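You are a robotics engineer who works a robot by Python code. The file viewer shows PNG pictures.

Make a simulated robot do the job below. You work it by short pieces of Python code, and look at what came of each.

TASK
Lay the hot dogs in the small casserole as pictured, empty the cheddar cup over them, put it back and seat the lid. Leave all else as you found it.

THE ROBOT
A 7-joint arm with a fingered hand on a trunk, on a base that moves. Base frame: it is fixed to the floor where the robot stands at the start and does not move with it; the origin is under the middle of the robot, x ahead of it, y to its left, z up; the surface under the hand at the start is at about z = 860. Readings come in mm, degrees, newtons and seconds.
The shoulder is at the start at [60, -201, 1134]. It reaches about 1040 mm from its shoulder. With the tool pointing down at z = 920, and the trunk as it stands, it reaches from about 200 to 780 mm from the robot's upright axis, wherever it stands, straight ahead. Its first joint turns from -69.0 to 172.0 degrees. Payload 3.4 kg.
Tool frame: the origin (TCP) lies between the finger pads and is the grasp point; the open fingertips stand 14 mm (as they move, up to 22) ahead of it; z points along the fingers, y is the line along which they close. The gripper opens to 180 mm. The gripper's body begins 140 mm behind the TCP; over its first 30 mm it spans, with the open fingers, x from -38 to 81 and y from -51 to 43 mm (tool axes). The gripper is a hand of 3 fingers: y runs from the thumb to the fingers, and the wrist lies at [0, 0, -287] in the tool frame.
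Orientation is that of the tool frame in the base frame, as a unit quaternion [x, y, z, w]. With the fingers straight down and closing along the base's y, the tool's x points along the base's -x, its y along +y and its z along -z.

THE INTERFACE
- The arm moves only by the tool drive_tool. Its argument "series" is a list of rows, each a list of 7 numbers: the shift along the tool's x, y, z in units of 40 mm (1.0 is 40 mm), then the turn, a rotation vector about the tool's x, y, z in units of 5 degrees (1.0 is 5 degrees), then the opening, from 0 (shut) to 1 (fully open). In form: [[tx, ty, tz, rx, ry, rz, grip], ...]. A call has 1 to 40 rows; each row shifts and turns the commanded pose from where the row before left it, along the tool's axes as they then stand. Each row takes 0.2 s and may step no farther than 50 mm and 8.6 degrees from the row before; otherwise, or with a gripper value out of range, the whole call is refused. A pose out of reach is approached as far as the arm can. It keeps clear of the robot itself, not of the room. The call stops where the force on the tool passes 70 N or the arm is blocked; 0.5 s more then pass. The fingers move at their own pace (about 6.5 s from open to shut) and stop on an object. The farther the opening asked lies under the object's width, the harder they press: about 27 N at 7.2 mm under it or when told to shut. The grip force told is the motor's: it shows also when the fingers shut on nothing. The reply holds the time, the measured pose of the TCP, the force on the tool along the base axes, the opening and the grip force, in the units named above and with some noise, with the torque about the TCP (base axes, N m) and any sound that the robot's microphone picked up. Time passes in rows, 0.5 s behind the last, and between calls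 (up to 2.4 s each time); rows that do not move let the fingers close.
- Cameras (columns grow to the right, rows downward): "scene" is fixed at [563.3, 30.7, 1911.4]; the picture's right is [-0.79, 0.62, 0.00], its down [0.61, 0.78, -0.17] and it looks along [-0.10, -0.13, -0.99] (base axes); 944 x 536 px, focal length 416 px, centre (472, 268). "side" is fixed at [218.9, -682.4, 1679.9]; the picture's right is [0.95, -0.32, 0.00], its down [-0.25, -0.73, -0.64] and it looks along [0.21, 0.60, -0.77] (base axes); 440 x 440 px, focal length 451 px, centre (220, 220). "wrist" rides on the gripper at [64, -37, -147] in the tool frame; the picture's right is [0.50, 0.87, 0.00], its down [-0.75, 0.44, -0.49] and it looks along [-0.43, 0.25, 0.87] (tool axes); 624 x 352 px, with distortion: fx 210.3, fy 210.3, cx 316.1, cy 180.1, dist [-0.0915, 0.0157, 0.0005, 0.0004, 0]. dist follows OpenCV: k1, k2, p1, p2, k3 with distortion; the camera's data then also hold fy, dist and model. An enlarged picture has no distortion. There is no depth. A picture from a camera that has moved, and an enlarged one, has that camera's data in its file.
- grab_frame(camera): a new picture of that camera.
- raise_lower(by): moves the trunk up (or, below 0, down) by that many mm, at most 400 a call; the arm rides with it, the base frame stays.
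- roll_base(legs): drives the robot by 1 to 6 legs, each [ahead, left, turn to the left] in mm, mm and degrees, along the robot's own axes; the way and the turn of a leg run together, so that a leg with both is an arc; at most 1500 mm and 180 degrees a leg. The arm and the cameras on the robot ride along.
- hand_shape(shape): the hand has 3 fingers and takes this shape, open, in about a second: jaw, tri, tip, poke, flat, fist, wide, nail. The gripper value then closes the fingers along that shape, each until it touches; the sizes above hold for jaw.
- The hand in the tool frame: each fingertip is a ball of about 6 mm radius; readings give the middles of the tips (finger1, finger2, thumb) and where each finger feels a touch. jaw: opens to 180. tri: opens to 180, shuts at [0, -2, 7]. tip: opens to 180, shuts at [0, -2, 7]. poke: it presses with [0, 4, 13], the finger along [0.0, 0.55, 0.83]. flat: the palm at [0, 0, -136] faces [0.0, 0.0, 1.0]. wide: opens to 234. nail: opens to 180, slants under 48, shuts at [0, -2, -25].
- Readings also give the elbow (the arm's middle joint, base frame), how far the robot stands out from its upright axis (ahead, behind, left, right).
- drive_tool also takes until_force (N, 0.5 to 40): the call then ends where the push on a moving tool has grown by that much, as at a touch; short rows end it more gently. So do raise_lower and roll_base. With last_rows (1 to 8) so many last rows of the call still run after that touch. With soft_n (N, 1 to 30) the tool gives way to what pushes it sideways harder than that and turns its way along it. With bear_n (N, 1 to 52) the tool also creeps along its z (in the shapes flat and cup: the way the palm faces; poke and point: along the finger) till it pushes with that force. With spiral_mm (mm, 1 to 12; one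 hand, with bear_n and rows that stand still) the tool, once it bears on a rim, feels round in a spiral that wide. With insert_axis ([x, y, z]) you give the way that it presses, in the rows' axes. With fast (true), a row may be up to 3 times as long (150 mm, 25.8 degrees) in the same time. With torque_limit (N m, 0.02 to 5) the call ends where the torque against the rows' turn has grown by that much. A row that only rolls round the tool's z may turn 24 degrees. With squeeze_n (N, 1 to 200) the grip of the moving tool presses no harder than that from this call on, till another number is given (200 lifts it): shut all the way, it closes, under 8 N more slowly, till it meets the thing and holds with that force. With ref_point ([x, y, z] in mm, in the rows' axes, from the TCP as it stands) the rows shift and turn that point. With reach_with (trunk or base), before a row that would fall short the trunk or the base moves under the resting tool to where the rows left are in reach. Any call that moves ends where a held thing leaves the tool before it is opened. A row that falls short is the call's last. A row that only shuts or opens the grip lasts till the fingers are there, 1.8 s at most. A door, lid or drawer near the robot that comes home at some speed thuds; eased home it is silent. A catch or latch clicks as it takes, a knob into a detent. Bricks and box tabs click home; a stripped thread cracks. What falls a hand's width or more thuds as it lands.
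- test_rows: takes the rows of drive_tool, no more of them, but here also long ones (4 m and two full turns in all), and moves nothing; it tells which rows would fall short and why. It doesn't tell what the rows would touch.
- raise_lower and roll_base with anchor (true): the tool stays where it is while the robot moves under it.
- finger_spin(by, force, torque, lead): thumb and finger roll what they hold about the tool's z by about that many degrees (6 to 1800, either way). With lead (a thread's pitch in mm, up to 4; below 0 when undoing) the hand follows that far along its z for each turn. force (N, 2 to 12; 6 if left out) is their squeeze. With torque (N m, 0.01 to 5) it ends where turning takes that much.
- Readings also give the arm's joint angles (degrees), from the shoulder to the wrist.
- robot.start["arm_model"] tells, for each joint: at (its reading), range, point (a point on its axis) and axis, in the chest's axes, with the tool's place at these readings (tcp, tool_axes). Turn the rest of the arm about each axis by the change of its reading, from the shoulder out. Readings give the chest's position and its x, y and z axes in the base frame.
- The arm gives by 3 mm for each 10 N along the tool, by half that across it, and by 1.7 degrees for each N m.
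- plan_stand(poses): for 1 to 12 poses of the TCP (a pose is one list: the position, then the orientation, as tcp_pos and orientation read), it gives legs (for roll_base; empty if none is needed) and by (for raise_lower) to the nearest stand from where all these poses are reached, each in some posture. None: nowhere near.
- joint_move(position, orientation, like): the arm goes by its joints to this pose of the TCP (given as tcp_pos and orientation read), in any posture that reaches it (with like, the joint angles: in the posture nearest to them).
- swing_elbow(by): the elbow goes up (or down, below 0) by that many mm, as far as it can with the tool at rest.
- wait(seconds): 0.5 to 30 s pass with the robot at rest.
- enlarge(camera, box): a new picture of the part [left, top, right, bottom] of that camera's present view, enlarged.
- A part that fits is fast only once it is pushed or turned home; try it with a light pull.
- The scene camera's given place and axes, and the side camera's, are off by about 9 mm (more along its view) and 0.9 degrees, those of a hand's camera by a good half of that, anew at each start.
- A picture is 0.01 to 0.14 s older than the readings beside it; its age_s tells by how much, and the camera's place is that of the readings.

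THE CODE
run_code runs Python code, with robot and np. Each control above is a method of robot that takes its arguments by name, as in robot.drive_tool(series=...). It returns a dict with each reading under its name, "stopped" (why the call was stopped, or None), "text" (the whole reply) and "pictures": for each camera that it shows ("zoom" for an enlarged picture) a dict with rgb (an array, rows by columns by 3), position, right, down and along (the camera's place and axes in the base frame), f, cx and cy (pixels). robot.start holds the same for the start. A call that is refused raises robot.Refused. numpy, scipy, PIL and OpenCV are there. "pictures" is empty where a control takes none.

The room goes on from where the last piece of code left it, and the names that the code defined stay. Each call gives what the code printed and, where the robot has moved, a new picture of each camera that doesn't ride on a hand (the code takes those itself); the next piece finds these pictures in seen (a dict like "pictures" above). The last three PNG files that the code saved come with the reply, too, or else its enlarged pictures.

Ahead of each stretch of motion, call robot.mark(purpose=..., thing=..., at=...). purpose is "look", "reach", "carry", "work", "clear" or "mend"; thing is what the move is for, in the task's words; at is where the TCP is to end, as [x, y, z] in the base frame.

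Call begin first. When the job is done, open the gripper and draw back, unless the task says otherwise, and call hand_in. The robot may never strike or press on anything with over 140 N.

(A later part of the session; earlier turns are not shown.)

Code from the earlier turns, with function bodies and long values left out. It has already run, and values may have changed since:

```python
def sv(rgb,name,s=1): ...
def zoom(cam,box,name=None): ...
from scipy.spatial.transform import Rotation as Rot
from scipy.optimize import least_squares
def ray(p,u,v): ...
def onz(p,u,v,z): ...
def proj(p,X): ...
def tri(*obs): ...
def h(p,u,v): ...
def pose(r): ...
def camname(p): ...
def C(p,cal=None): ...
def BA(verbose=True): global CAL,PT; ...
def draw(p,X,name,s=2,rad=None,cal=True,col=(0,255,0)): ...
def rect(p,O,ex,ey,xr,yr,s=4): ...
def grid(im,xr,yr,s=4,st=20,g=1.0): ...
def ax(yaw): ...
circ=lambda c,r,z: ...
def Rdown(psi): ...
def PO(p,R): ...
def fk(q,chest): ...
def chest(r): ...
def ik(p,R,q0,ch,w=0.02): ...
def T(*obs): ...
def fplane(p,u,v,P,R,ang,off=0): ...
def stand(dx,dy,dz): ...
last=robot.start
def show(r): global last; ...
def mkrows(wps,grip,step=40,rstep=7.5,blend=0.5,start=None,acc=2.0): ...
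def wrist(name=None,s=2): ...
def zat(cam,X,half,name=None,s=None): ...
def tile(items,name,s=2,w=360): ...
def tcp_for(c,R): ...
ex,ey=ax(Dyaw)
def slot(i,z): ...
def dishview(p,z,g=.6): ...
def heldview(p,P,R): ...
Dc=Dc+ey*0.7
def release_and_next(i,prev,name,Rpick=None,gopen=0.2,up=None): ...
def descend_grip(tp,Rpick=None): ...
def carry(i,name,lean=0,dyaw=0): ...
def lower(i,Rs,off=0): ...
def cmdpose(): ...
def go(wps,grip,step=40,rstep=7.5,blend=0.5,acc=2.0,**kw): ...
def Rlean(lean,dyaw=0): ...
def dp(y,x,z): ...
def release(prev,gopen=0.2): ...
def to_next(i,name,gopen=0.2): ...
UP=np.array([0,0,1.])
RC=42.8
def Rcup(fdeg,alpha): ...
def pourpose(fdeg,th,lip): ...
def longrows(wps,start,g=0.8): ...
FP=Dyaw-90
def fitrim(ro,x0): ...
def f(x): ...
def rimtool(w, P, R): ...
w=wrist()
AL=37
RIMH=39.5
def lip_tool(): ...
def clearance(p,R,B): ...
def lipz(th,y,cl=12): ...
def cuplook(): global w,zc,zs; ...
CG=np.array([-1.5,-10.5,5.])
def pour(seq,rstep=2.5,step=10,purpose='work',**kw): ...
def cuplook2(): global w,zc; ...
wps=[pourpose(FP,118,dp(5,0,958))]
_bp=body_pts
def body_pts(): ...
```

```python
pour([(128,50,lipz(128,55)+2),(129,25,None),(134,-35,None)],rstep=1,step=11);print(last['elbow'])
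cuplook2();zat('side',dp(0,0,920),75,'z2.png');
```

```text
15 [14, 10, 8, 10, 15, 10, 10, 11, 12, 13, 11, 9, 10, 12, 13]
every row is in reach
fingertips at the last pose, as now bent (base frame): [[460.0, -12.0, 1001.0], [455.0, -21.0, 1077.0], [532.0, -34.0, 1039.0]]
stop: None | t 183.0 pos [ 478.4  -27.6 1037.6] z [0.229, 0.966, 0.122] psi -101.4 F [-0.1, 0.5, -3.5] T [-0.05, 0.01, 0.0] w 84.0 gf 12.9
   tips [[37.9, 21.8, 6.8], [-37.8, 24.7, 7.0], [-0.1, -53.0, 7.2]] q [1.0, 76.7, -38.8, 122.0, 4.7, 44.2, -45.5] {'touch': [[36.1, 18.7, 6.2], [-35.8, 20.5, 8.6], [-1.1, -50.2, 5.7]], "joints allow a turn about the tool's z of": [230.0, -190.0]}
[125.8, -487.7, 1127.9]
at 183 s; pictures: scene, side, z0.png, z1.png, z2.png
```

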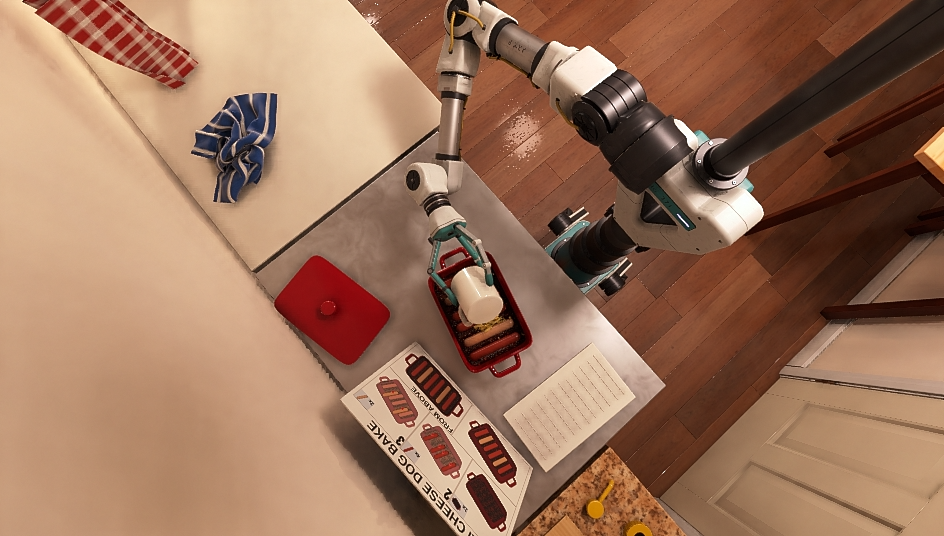

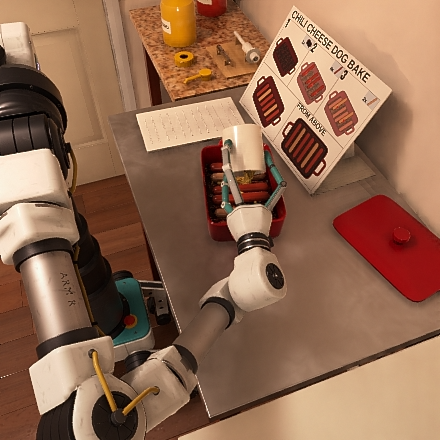

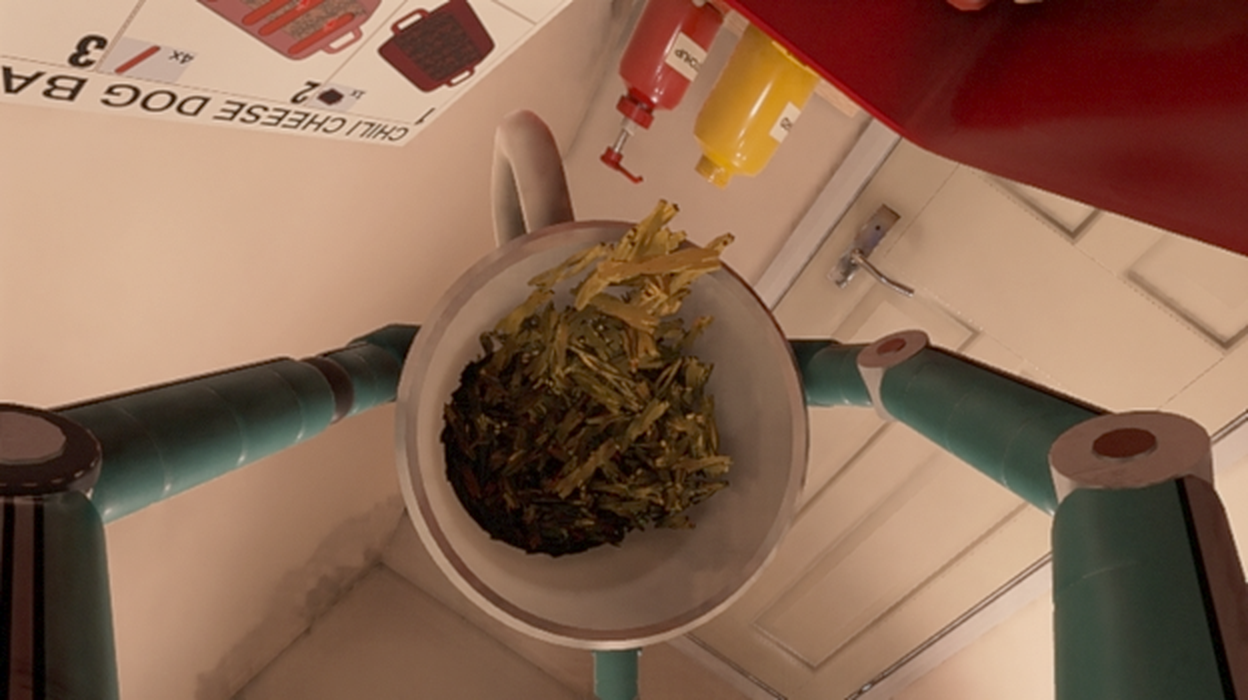

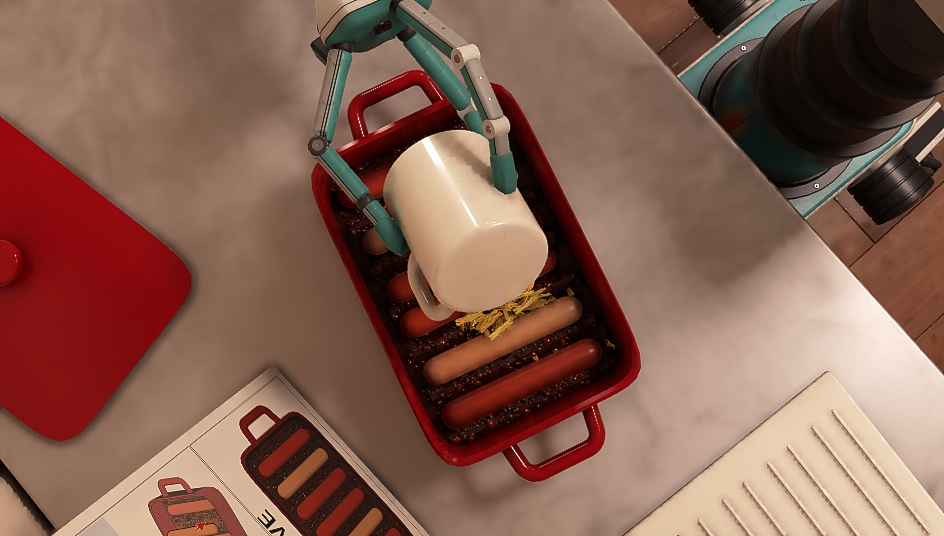

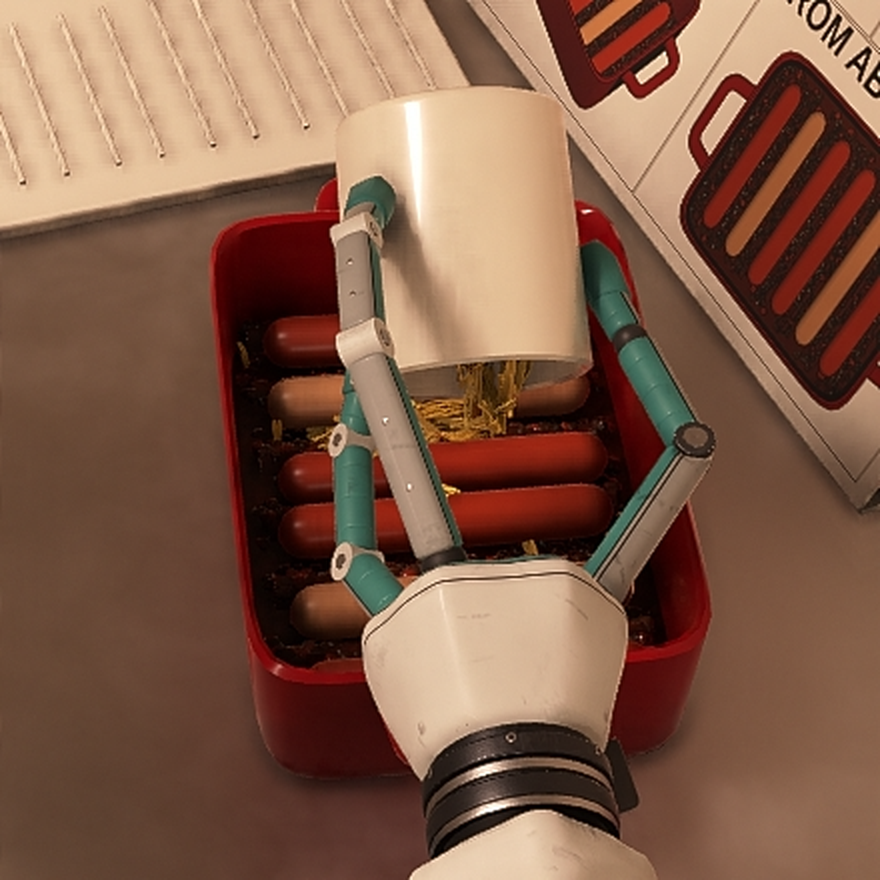

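```python
def shake(th0,y0,th1,y1,n,amp):
    wps=[]
    for i in range(1,n+1):
        u=i/n;t_=th0+(th1-th0)*u;y=y0+(y1-y0)*u
        p,r_=pourpose(FP,t_,dp(y,0,lipz(t_,y)))
        axis=-ey*np.sin(np.radians(t_))+UP*np.cos(np.radians(t_))
        wps.append((p-axis*amp*(i%2),r_))
    B=body_pts();cl=[round(float(clearance(p,r_,B))) for p,r_ in wps];print(cl)
    rows=longrows(wps,cmdpose()[:2],0);t=robot.test_rows(series=rows);print(t['text'])
    assert min(cl)>6 and 'every row is in reach' in t['text']
    robot.mark(purpose='work',thing='cheddar cup',at=wps[-1][0].tolist())
    return show(robot.drive_tool(series=rows))
shake(134,-35,137,5,8,16)
cuplook2();zat('side',dp(0,0,920),75,'z2.png');
```

```text
[19, 12, 24, 14, 23, 14, 19, 13]
every row is in reach
fingertips at the last pose, as now bent (base frame): [[468.0, 26.0, 1022.0], [463.0, 14.0, 1096.0], [540.0, 3.0, 1059.0]]
stop: None | t 185.2 pos [ 487.2    7.7 1057. ] z [0.226, 0.959, 0.171] psi -104.0 F [-0.6, 0.4, -2.5] T [-0.06, 0.06, -0.03] w 84.0 gf 13.0
   tips [[37.9, 21.8, 6.8], [-37.8, 24.7, 7.0], [0.1, -52.0, 5.9]] q [6.2, 70.0, -41.1, 122.9, 1.1, 39.8, -41.9] {'touch': [[35.7, 18.6, 6.0], [-36.9, 21.1, 8.0], [-1.5, -50.3, 6.0]], "joints allow a turn about the tool's z of": [230.0, -190.0]}
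at 186 s; pictures: scene, side, z0.png, z1.png, z2.png
```

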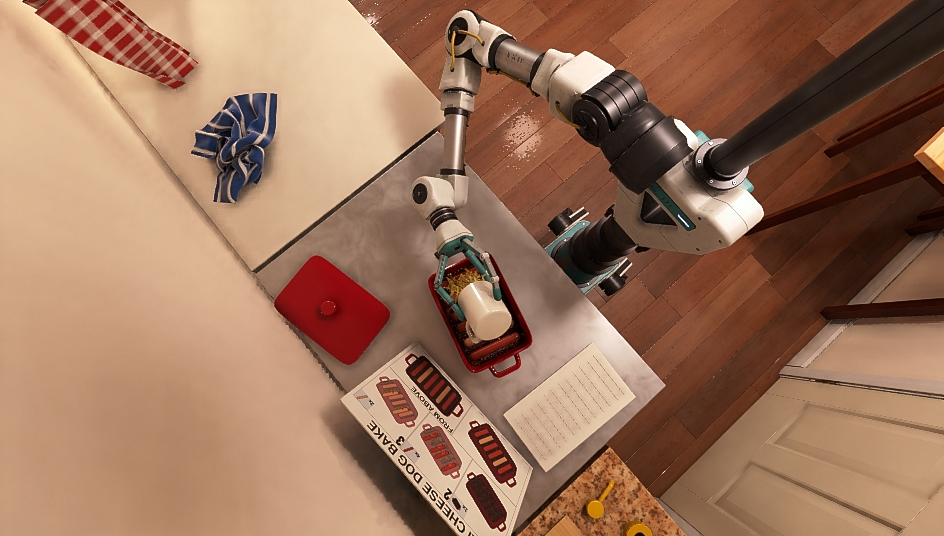

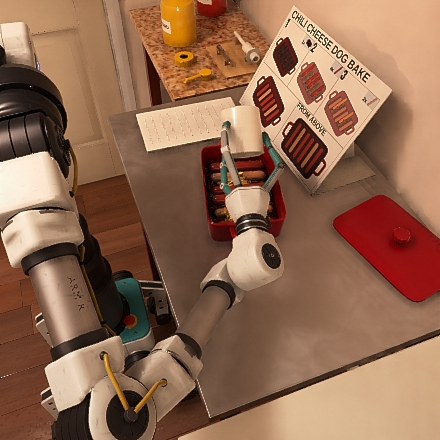

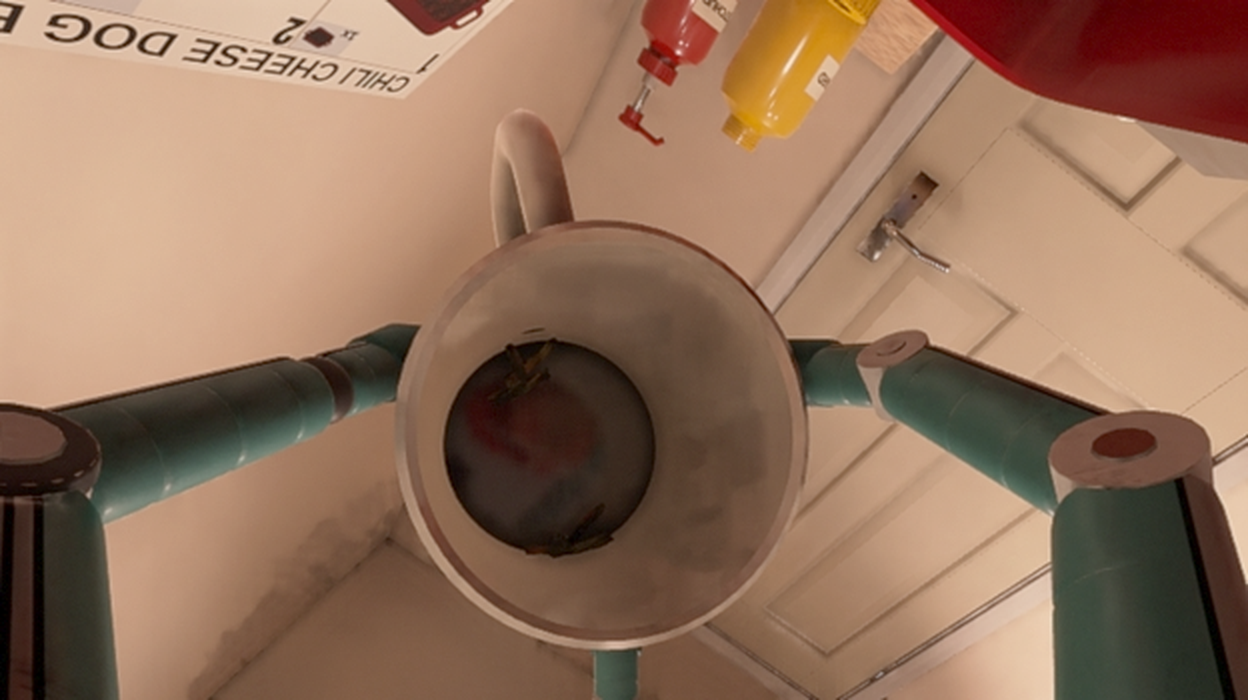

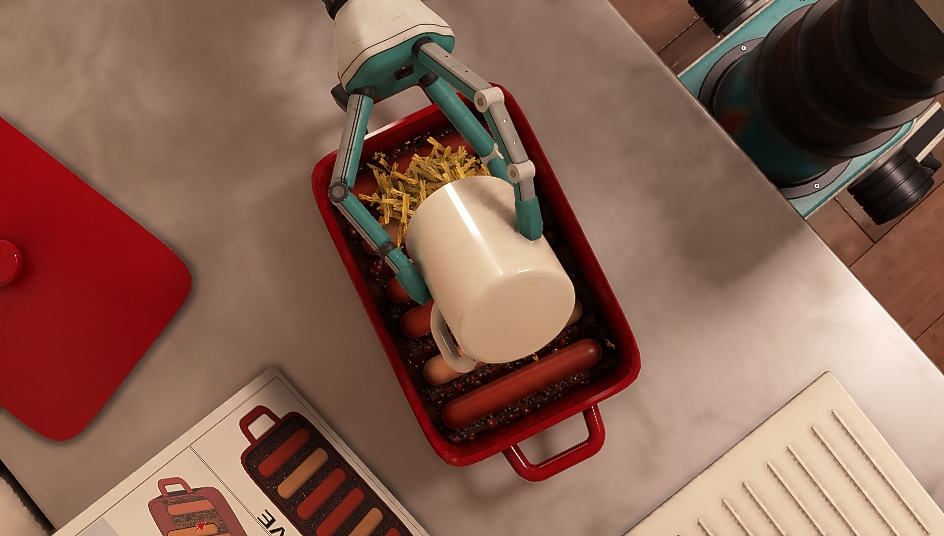

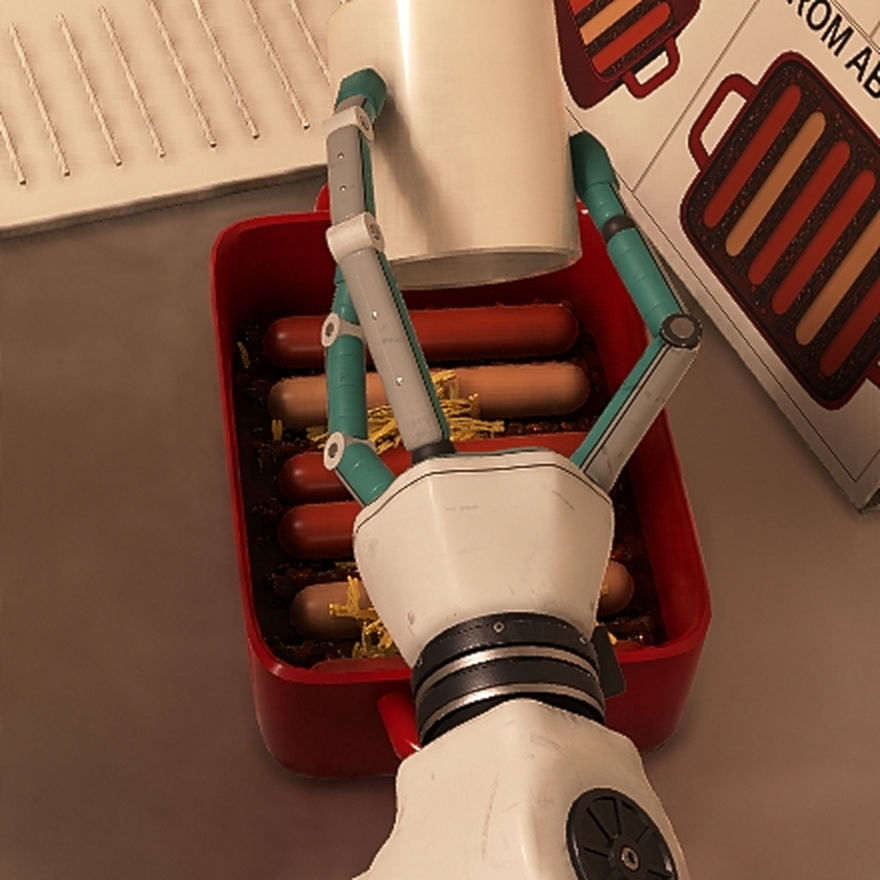

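```python
shake(137,5,141,55,8,30)
cuplook2();zat('side',dp(0,0,920),75,'z2.png');
```

```text
[27, 13, 14, 13, 0, 12, 26, 13]
every row is in reach
fingertips at the last pose, as now bent (base frame): [[479.0, 73.0, 1078.0], [473.0, 56.0, 1152.0], [550.0, 46.0, 1114.0]]
Traceback (most recent call last):
  File "code54", line 2, in <module>
    shake(137,5,141,55,8,30)
    ~~~~~^^^^^^^^^^^^^^^^^^^
  File "code53", line 11, in shake
    assert min(cl)>6 and 'every row is in reach' in t['text']
           ^^^^^^^^^^^^^^^^^^^^^^^^^^^^^^^^^^^^^^^^^^^^^^^^^^
AssertionError
at 186 s; pictures: scene, side
```

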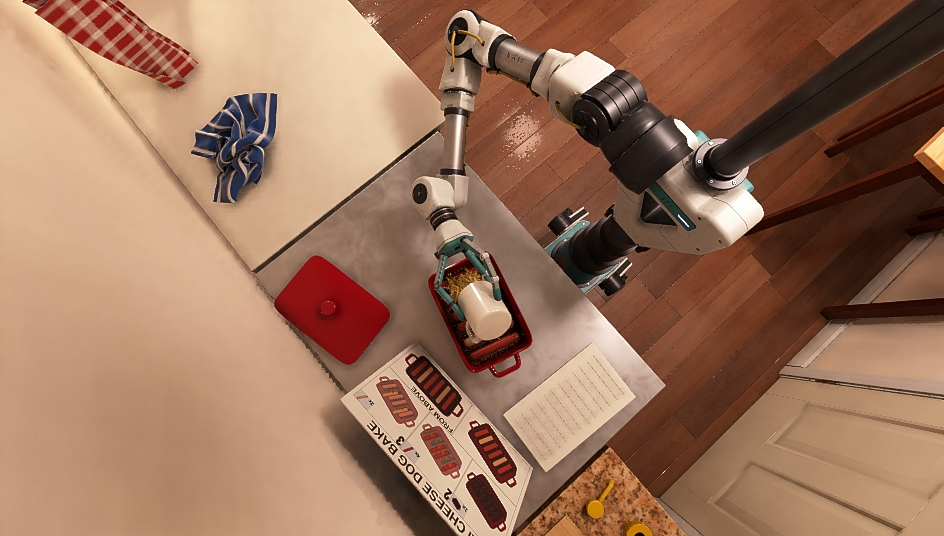

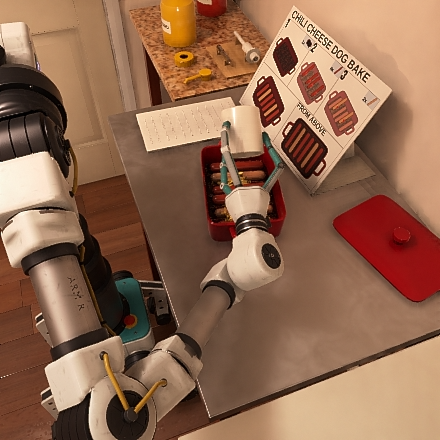

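```python
shake(137,5,142,15,6,34)
cuplook2();zat('side',dp(0,0,920),75,'z2.png');
```

```text
[28, 13, 23, 14, 18, 14]
every row is in reach
fingertips at the last pose, as now bent (base frame): [[470.0, 34.0, 1042.0], [464.0, 15.0, 1115.0], [541.0, 6.0, 1078.0]]
stop: None | t 188.1 pos [ 489.6   14.4 1076.1] z [0.219, 0.941, 0.259] psi -101.8 F [0.0, 0.8, -2.1] T [-0.05, 0.07, 0.0] w 84.0 gf 12.5
   tips [[37.9, 21.8, 6.8], [-37.8, 24.7, 7.0], [0.1, -52.0, 5.9]] q [6.4, 66.9, -40.6, 123.0, 3.4, 40.9, -43.2] {'touch': [[36.1, 18.4, 5.9], [-36.7, 21.3, 7.4], [-1.0, -49.9, 6.0]], "joints allow a turn about the tool's z of": [240.0, -190.0]}
at 188 s; pictures: scene, side, z0.png, z1.png, z2.png
```

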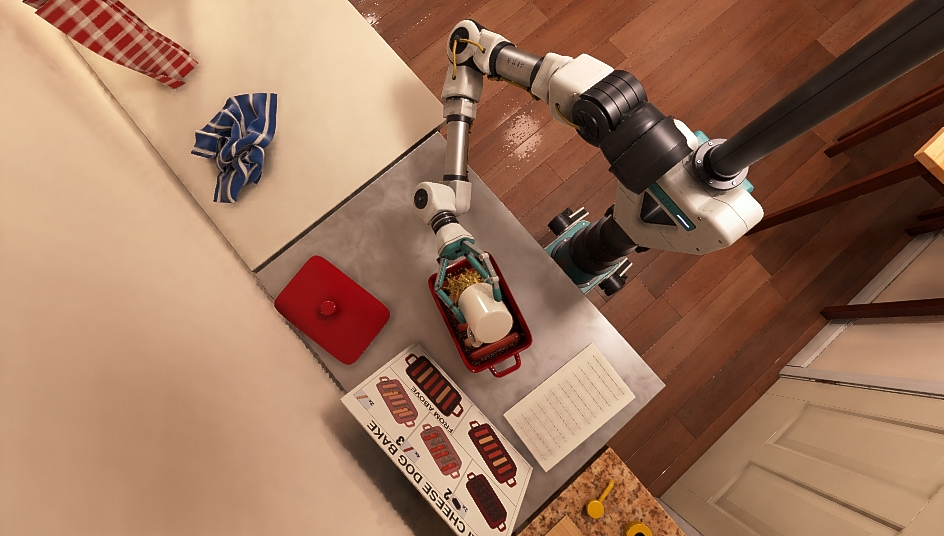

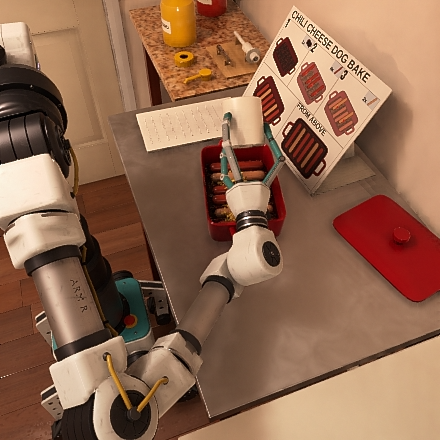

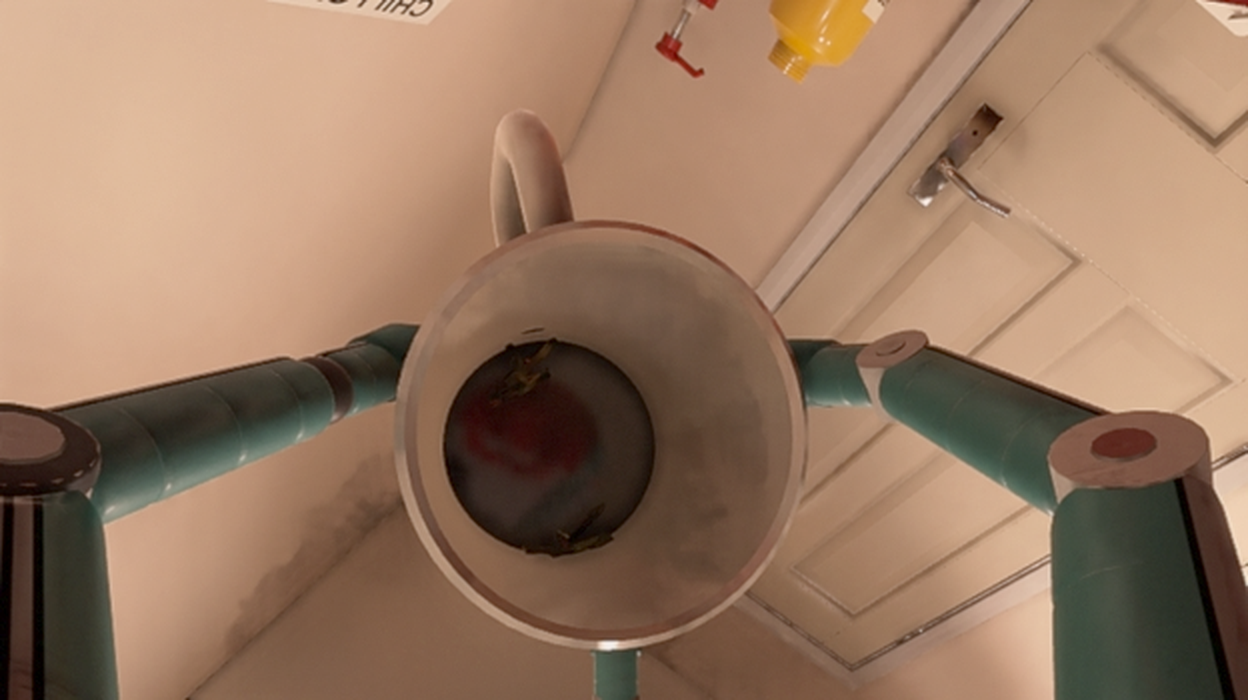

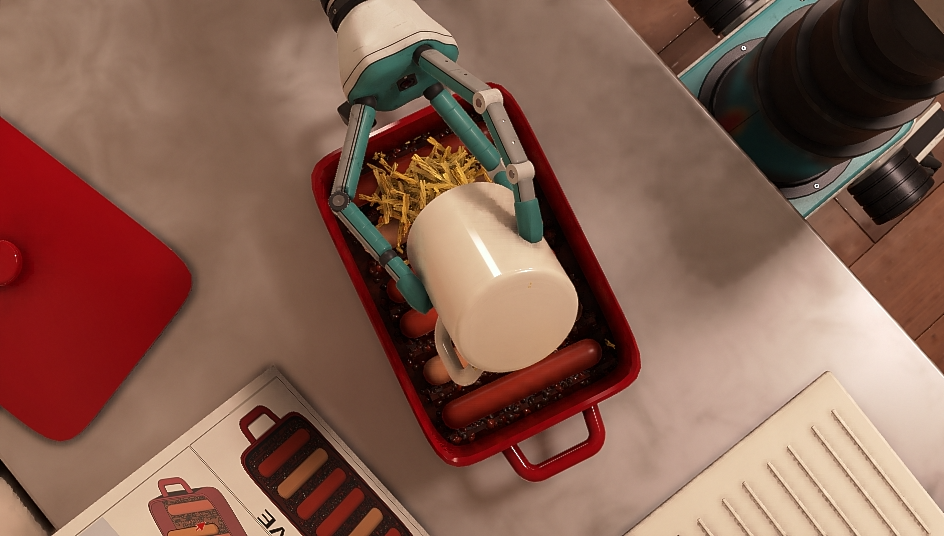

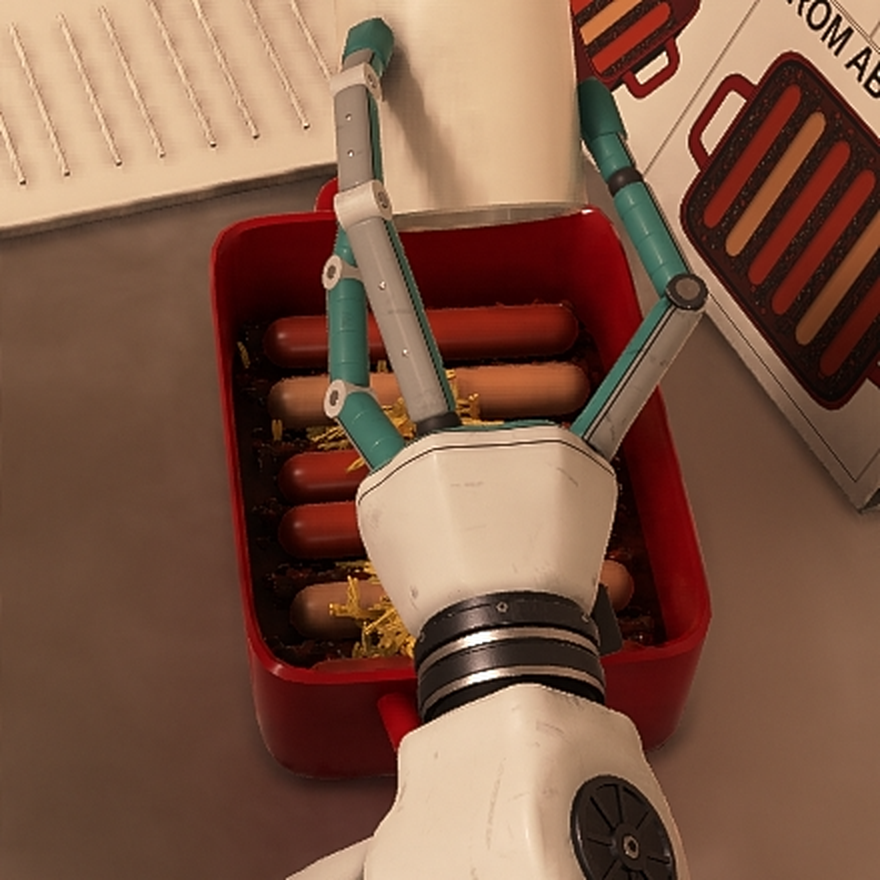

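```python
w=zoom('wrist',[255,130,340,210]);sv(255*(w['rgb']/255.)**.55,'z0.png',2)
zc=zoom('scene',[462,295,522,350]);sv(zc['rgb'],'z1.png')
```

```text
at 188 s; pictures: z0.png, z1.png
```

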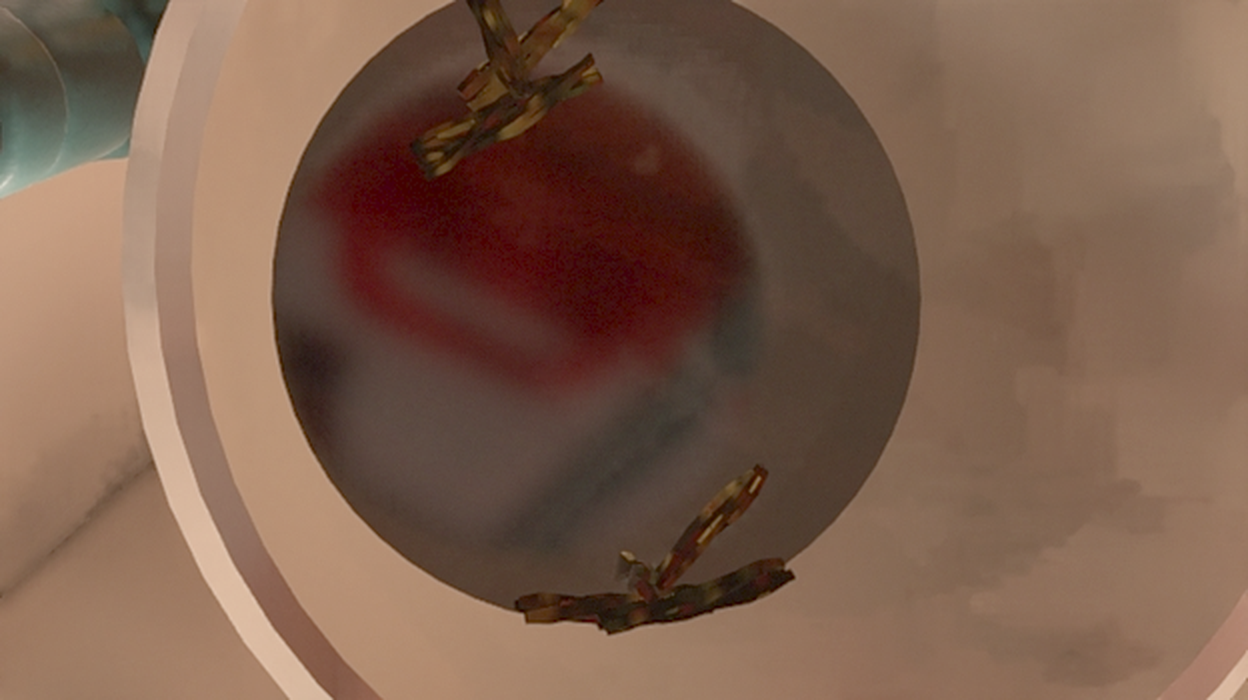

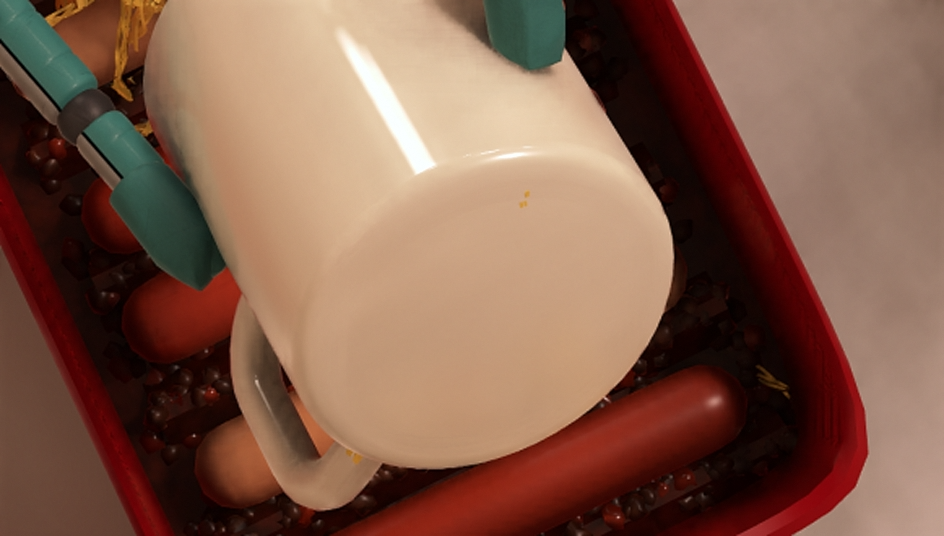

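```python
home=np.array([457.,-402.,917.])
Rh=Rcup(FP,AL-1.5);th_=home-Rh.apply(CG)
wps=[pourpose(FP,100,dp(-10,0,1020)),pourpose(FP,45,dp(-110,0,1040)),(th_+[0,0,75]+ey*70,Rcup(FP,AL-8)),(th_+[0,0,22],Rh,18)]
rows=mkrows(wps,0,step=28,rstep=6,start=cmdpose()[:2]);B=body_pts();cl=[round(float(clearance(p,r_,B))) for p,r_ in mkrows.path];print(len(rows),cl)
t=robot.test_rows(series=rows);print(t['text'])
if min(cl)>8 and 'every row is in reach' in t['text']:
    robot.mark(purpose='carry',thing='cheddar cup',at=th_.tolist())
    show(robot.drive_tool(series=rows))
    P,R=pose(last);c=P+R.apply(CG);X=c+np.vstack([circ([0,0],RC,RIMH),circ([0,0],RC-2,RIMH-93.5)])
    W8=zat('wrist',c,85);draw(W8,X,'z0.png');S8=zat('side',c,50);draw(S8,X,'z1.png');Z8=zat('scene',Dc,90,'z2.png')
```

```text
34 [20, 31, 46, 62, 78, 85, 82, 79, 76, 74, 72, 71, 70, 70, 69, 67, 63, 54, 45, 29, 30, 34, 44, 49, 55, 74, 72, 67, 59, 50, 40, 30, 23, 20]
every row is in reach
fingertips at the last pose, as now bent (base frame): [[416.0, -426.0, 961.0], [429.0, -366.0, 916.0], [497.0, -413.0, 939.0]]
stop: None | t 195.4 pos [ 447.  -397.3  944.1] z [-0.128, -0.566, -0.815] psi 77.3 F [-0.4, -0.4, -3.1] T [0.07, 0.01, -0.01] w 84.4 gf 13.1
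   tips [[37.6, 20.7, 7.4], [-37.5, 23.9, 7.6], [-0.2, -54.2, 7.1]] q [100.6, 74.1, -104.1, 115.0, -112.7, 111.8, 50.4] {'touch': [[35.1, 17.5, 6.5], [-35.8, 20.3, 8.0], [-0.5, -50.6, 6.1]], "joints allow a turn about the tool's z of": [120.0, -220.0]}
at 198 s; pictures: scene, side, z0.png, z1.png, z2.png
```

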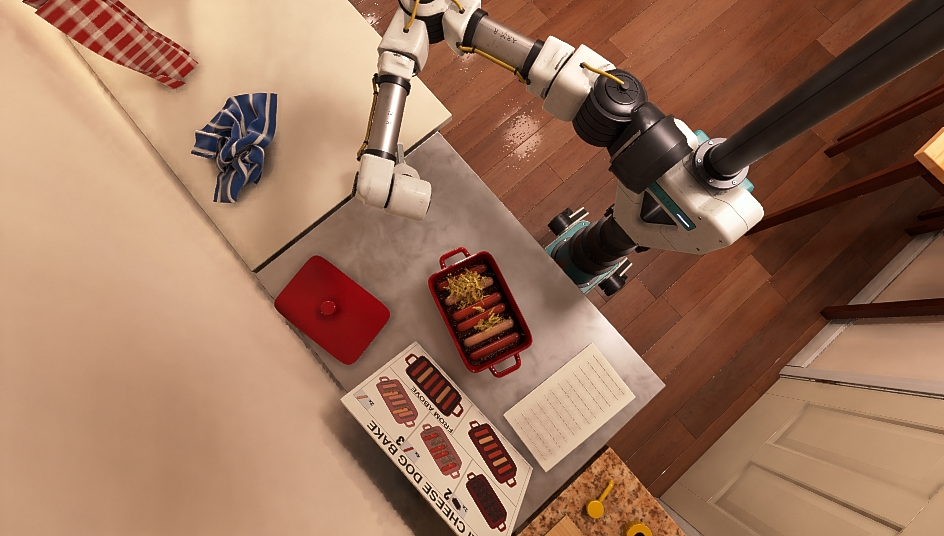

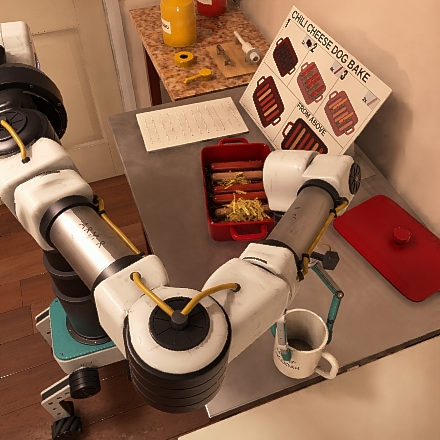

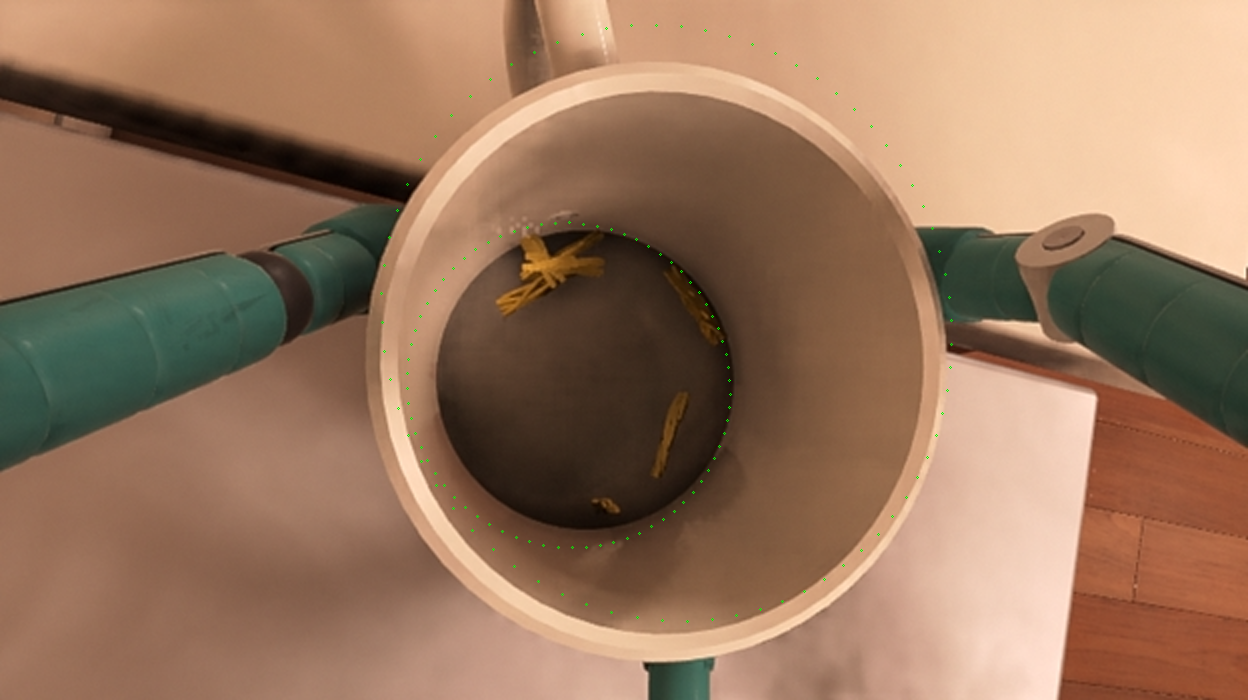

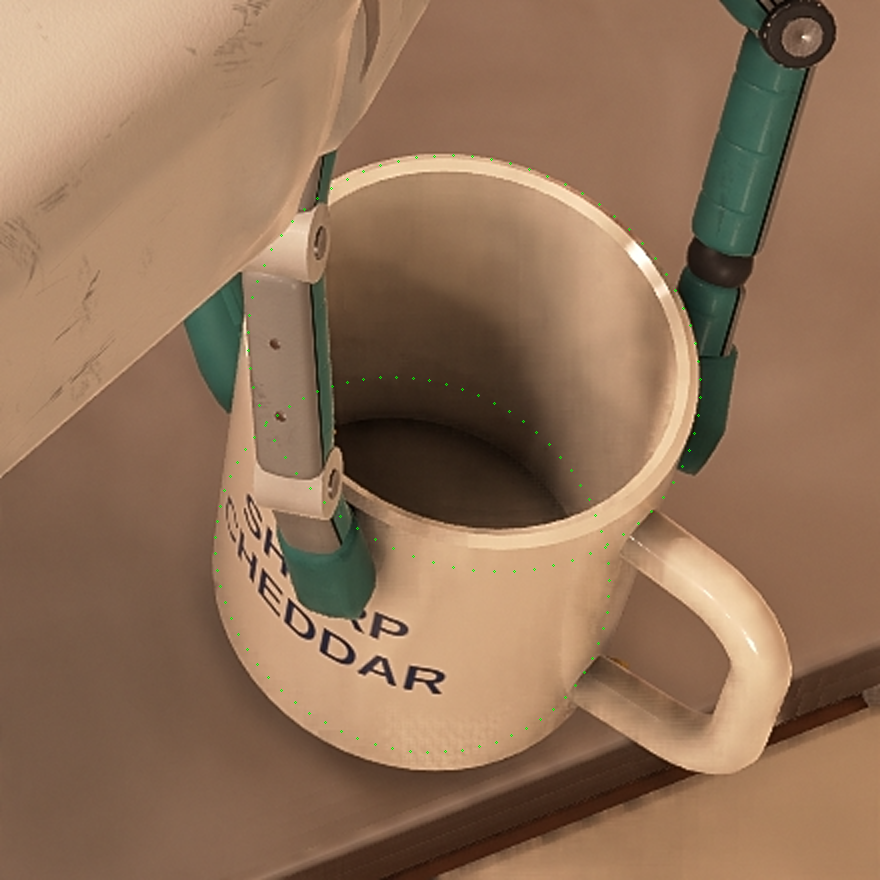

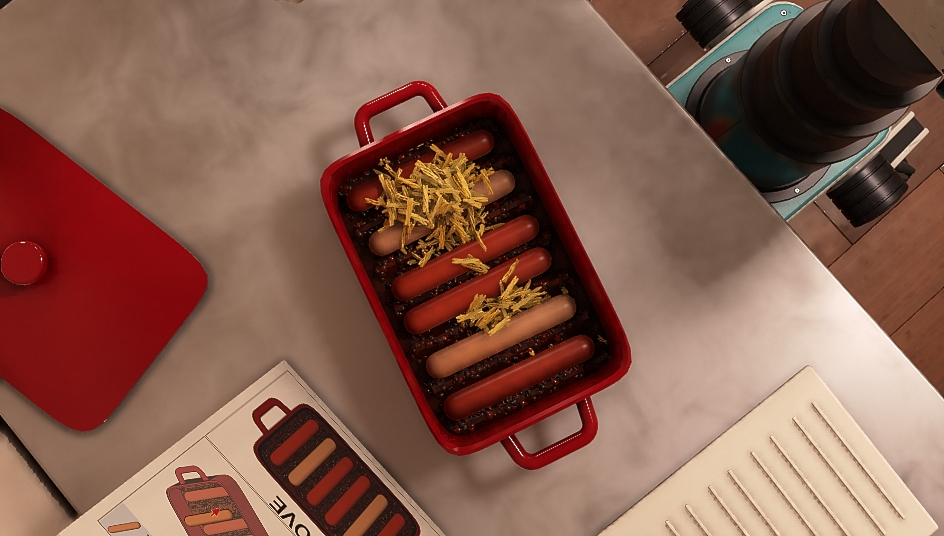

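```python
Sh=zat('side',dp(-55,0,915),32,'z0.png');Zh=zat('scene',dp(-20,0,915),42)
def hv(p,z): O=Dc.copy();O[2]=z;return grid(rect(p,O,ey,ex,(-130,0),(-65,65),s=5),(-130,0),(-65,65),s=5,g=.9)
sv(np.hstack([hv(Zh,915),hv(Sh,915)]),'z1.png');sv(Zh['rgb'],'z2.png',1.4)
ro=[h(W8,*a) for a in [(367,350),(390,220),(470,120),(560,75),(660,62),(780,90),(880,170),(935,280),(947,360),(925,470),(860,570),(760,640),(660,661),(560,643),(460,575),(390,470)]]+[h(S8,*a) for a in [(440,153),(540,173),(630,232),(690,330),(700,390),(670,480),(600,535),(520,549),(420,530),(340,172)]]
x,fu=fitrim(ro,[457,-400,978]);print(x[:3],np.degrees(x[3:]),fu)
x2,fu=fitrim(ro[:16],[457,-400,978]);print(x2[:3],np.degrees(x2[3:]),fu)
# axis from rim centre to inner-floor centre in the wrist view
bo=[h(W8,*a) for a in [(436,375),(470,280),(575,230),(690,280),(733,380),(700,480),(590,529),(480,480)]]
def fb(v): return [np.linalg.norm(onz(C(o[0]),o[1],o[2],x[2]-87)[:2]-v[:2])-v[2] for o in bo]
sb=least_squares(fb,[457,-400,37]).x
def fr(v): return [np.linalg.norm(onz(C(o[0]),o[1],o[2],x[2])[:2]-v[:2])-v[2] for o in ro[:16]]
sr=least_squares(fr,[457,-400,43]).x;print(sb,sr,np.degrees((sr[:2]-sb[:2])/87),np.degrees((x2[:2]-sb[:2])/87))
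```

```text
[ 459.3 -397.1  976.4] [8.1 0.4] [-0.7 -0.  -0.  -0.4 -0.4  0.2  0.3  0.   0.2  0.1  0.5  1.7  2.2  2.   0.8 -0.1 -1.9 -0.7  0.6  1.1  1.4  1.1  0.8  0.4  0.4 -1.3]
[ 457.7 -394.8  978. ] [2.  4.5] [-0.3  0.6  0.4 -0.2 -0.5 -0.1  0.2  0.1  0.3 -0.2 -0.5  0.   0.4  0.3 -0.3 -0.4]
[ 454.1 -402.7   37.1] [ 456.7 -396.4   43.9] [1.7 4.2] [2.4 5.2]
at 201 s; pictures: z0.png, z1.png, z2.png
```

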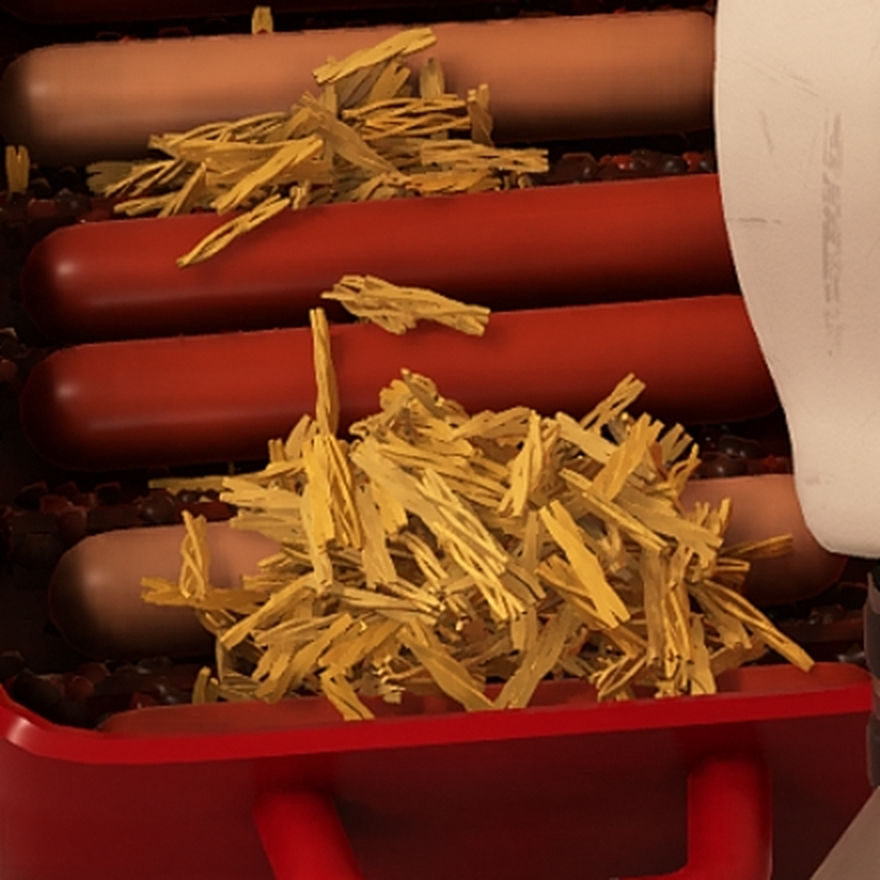

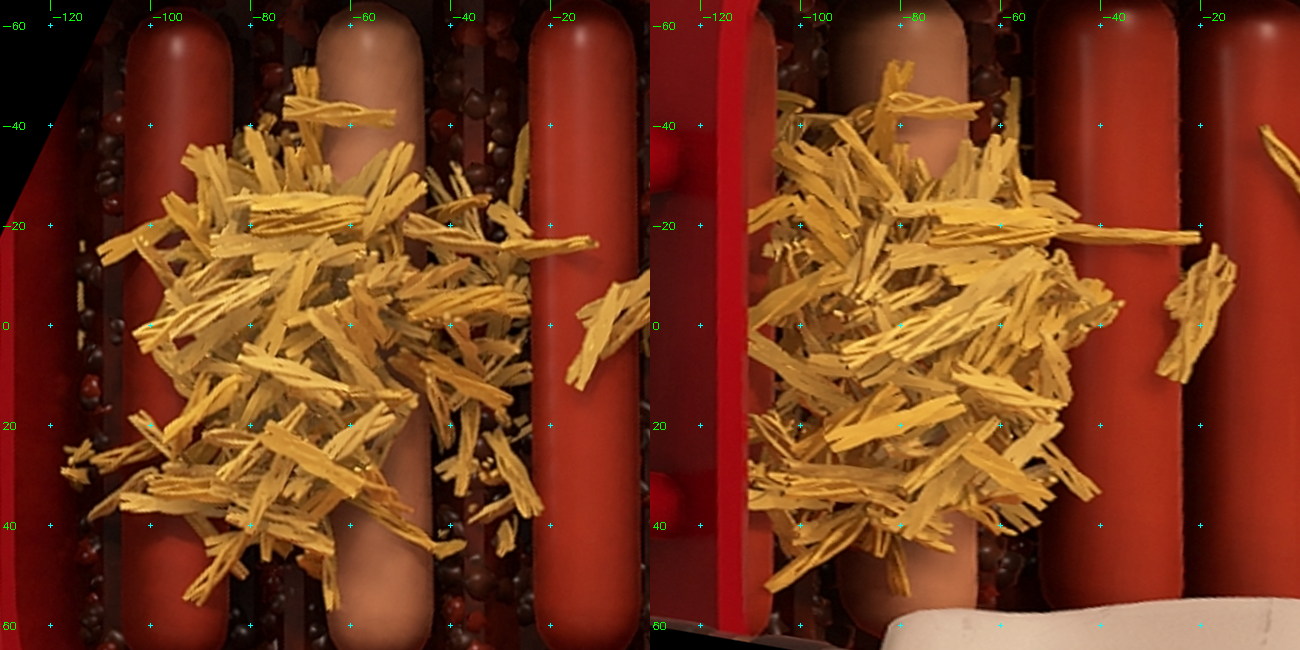

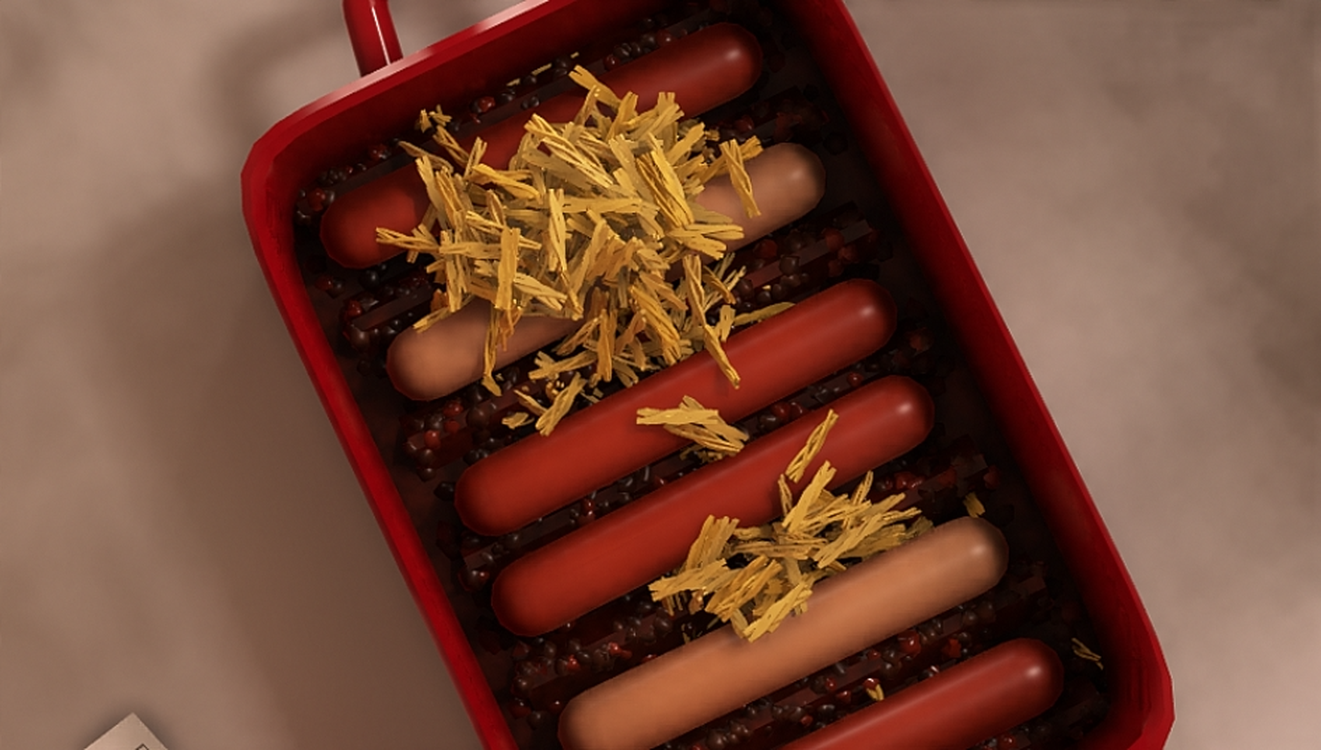

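```python
P,R=pose(last);n=np.array([0.04,0.078,1.]);n/=np.linalg.norm(n)
dR=Rot.from_rotvec(np.cross(n,UP));bot=np.array([454.3,-403.,883.])
Rh=dR*R
def cup_at(z): return np.array([456.8,-402.5,z])+dR.apply(P-bot)
robot.mark(purpose='carry',thing='cheddar cup',at=cup_at(862).tolist())
r=go([(cup_at(872),Rh),(cup_at(857),Rh,2.5)],0,step=4,rstep=1.5,until_force=3.5)
X=np.vstack([circ([456.8,-402.5],RC,956.5),circ([456.8,-402.5],RC-2,863)])
draw(zat('wrist',home,85),X,'z0.png');draw(zat('side',home,50),X,'z1.png')
```

```text
stop: stopped in row 11: the force on the tool changed by as much as was asked; the commanded pose now lies on the row's line, as far along as the tool got | t 205.5 pos [ 445.6 -401.7  921.8] z [-0.096, -0.498, -0.862] psi 76.2 F [0.6, 0.2, -2.5] T [0.08, 0.0, -0.04] w 85.1 gf 12.4
   tips [[37.6, 20.7, 7.4], [-37.5, 23.9, 7.6], [-0.2, -54.2, 7.1]] q [98.9, 77.9, -103.4, 115.3, -112.7, 105.8, 48.9] {'touch': [[35.7, 17.9, 4.9], [-36.4, 20.2, 8.3], [-1.2, -51.0, 5.9]], "joints allow a turn about the tool's z of": [120.0, -220.0], 'stopped in row 11': "the force on the tool changed by as much as was asked; the commanded pose now lies on the row's line, as far along as the tool got"}
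at 206 s; pictures: scene, side, z0.png, z1.png
```

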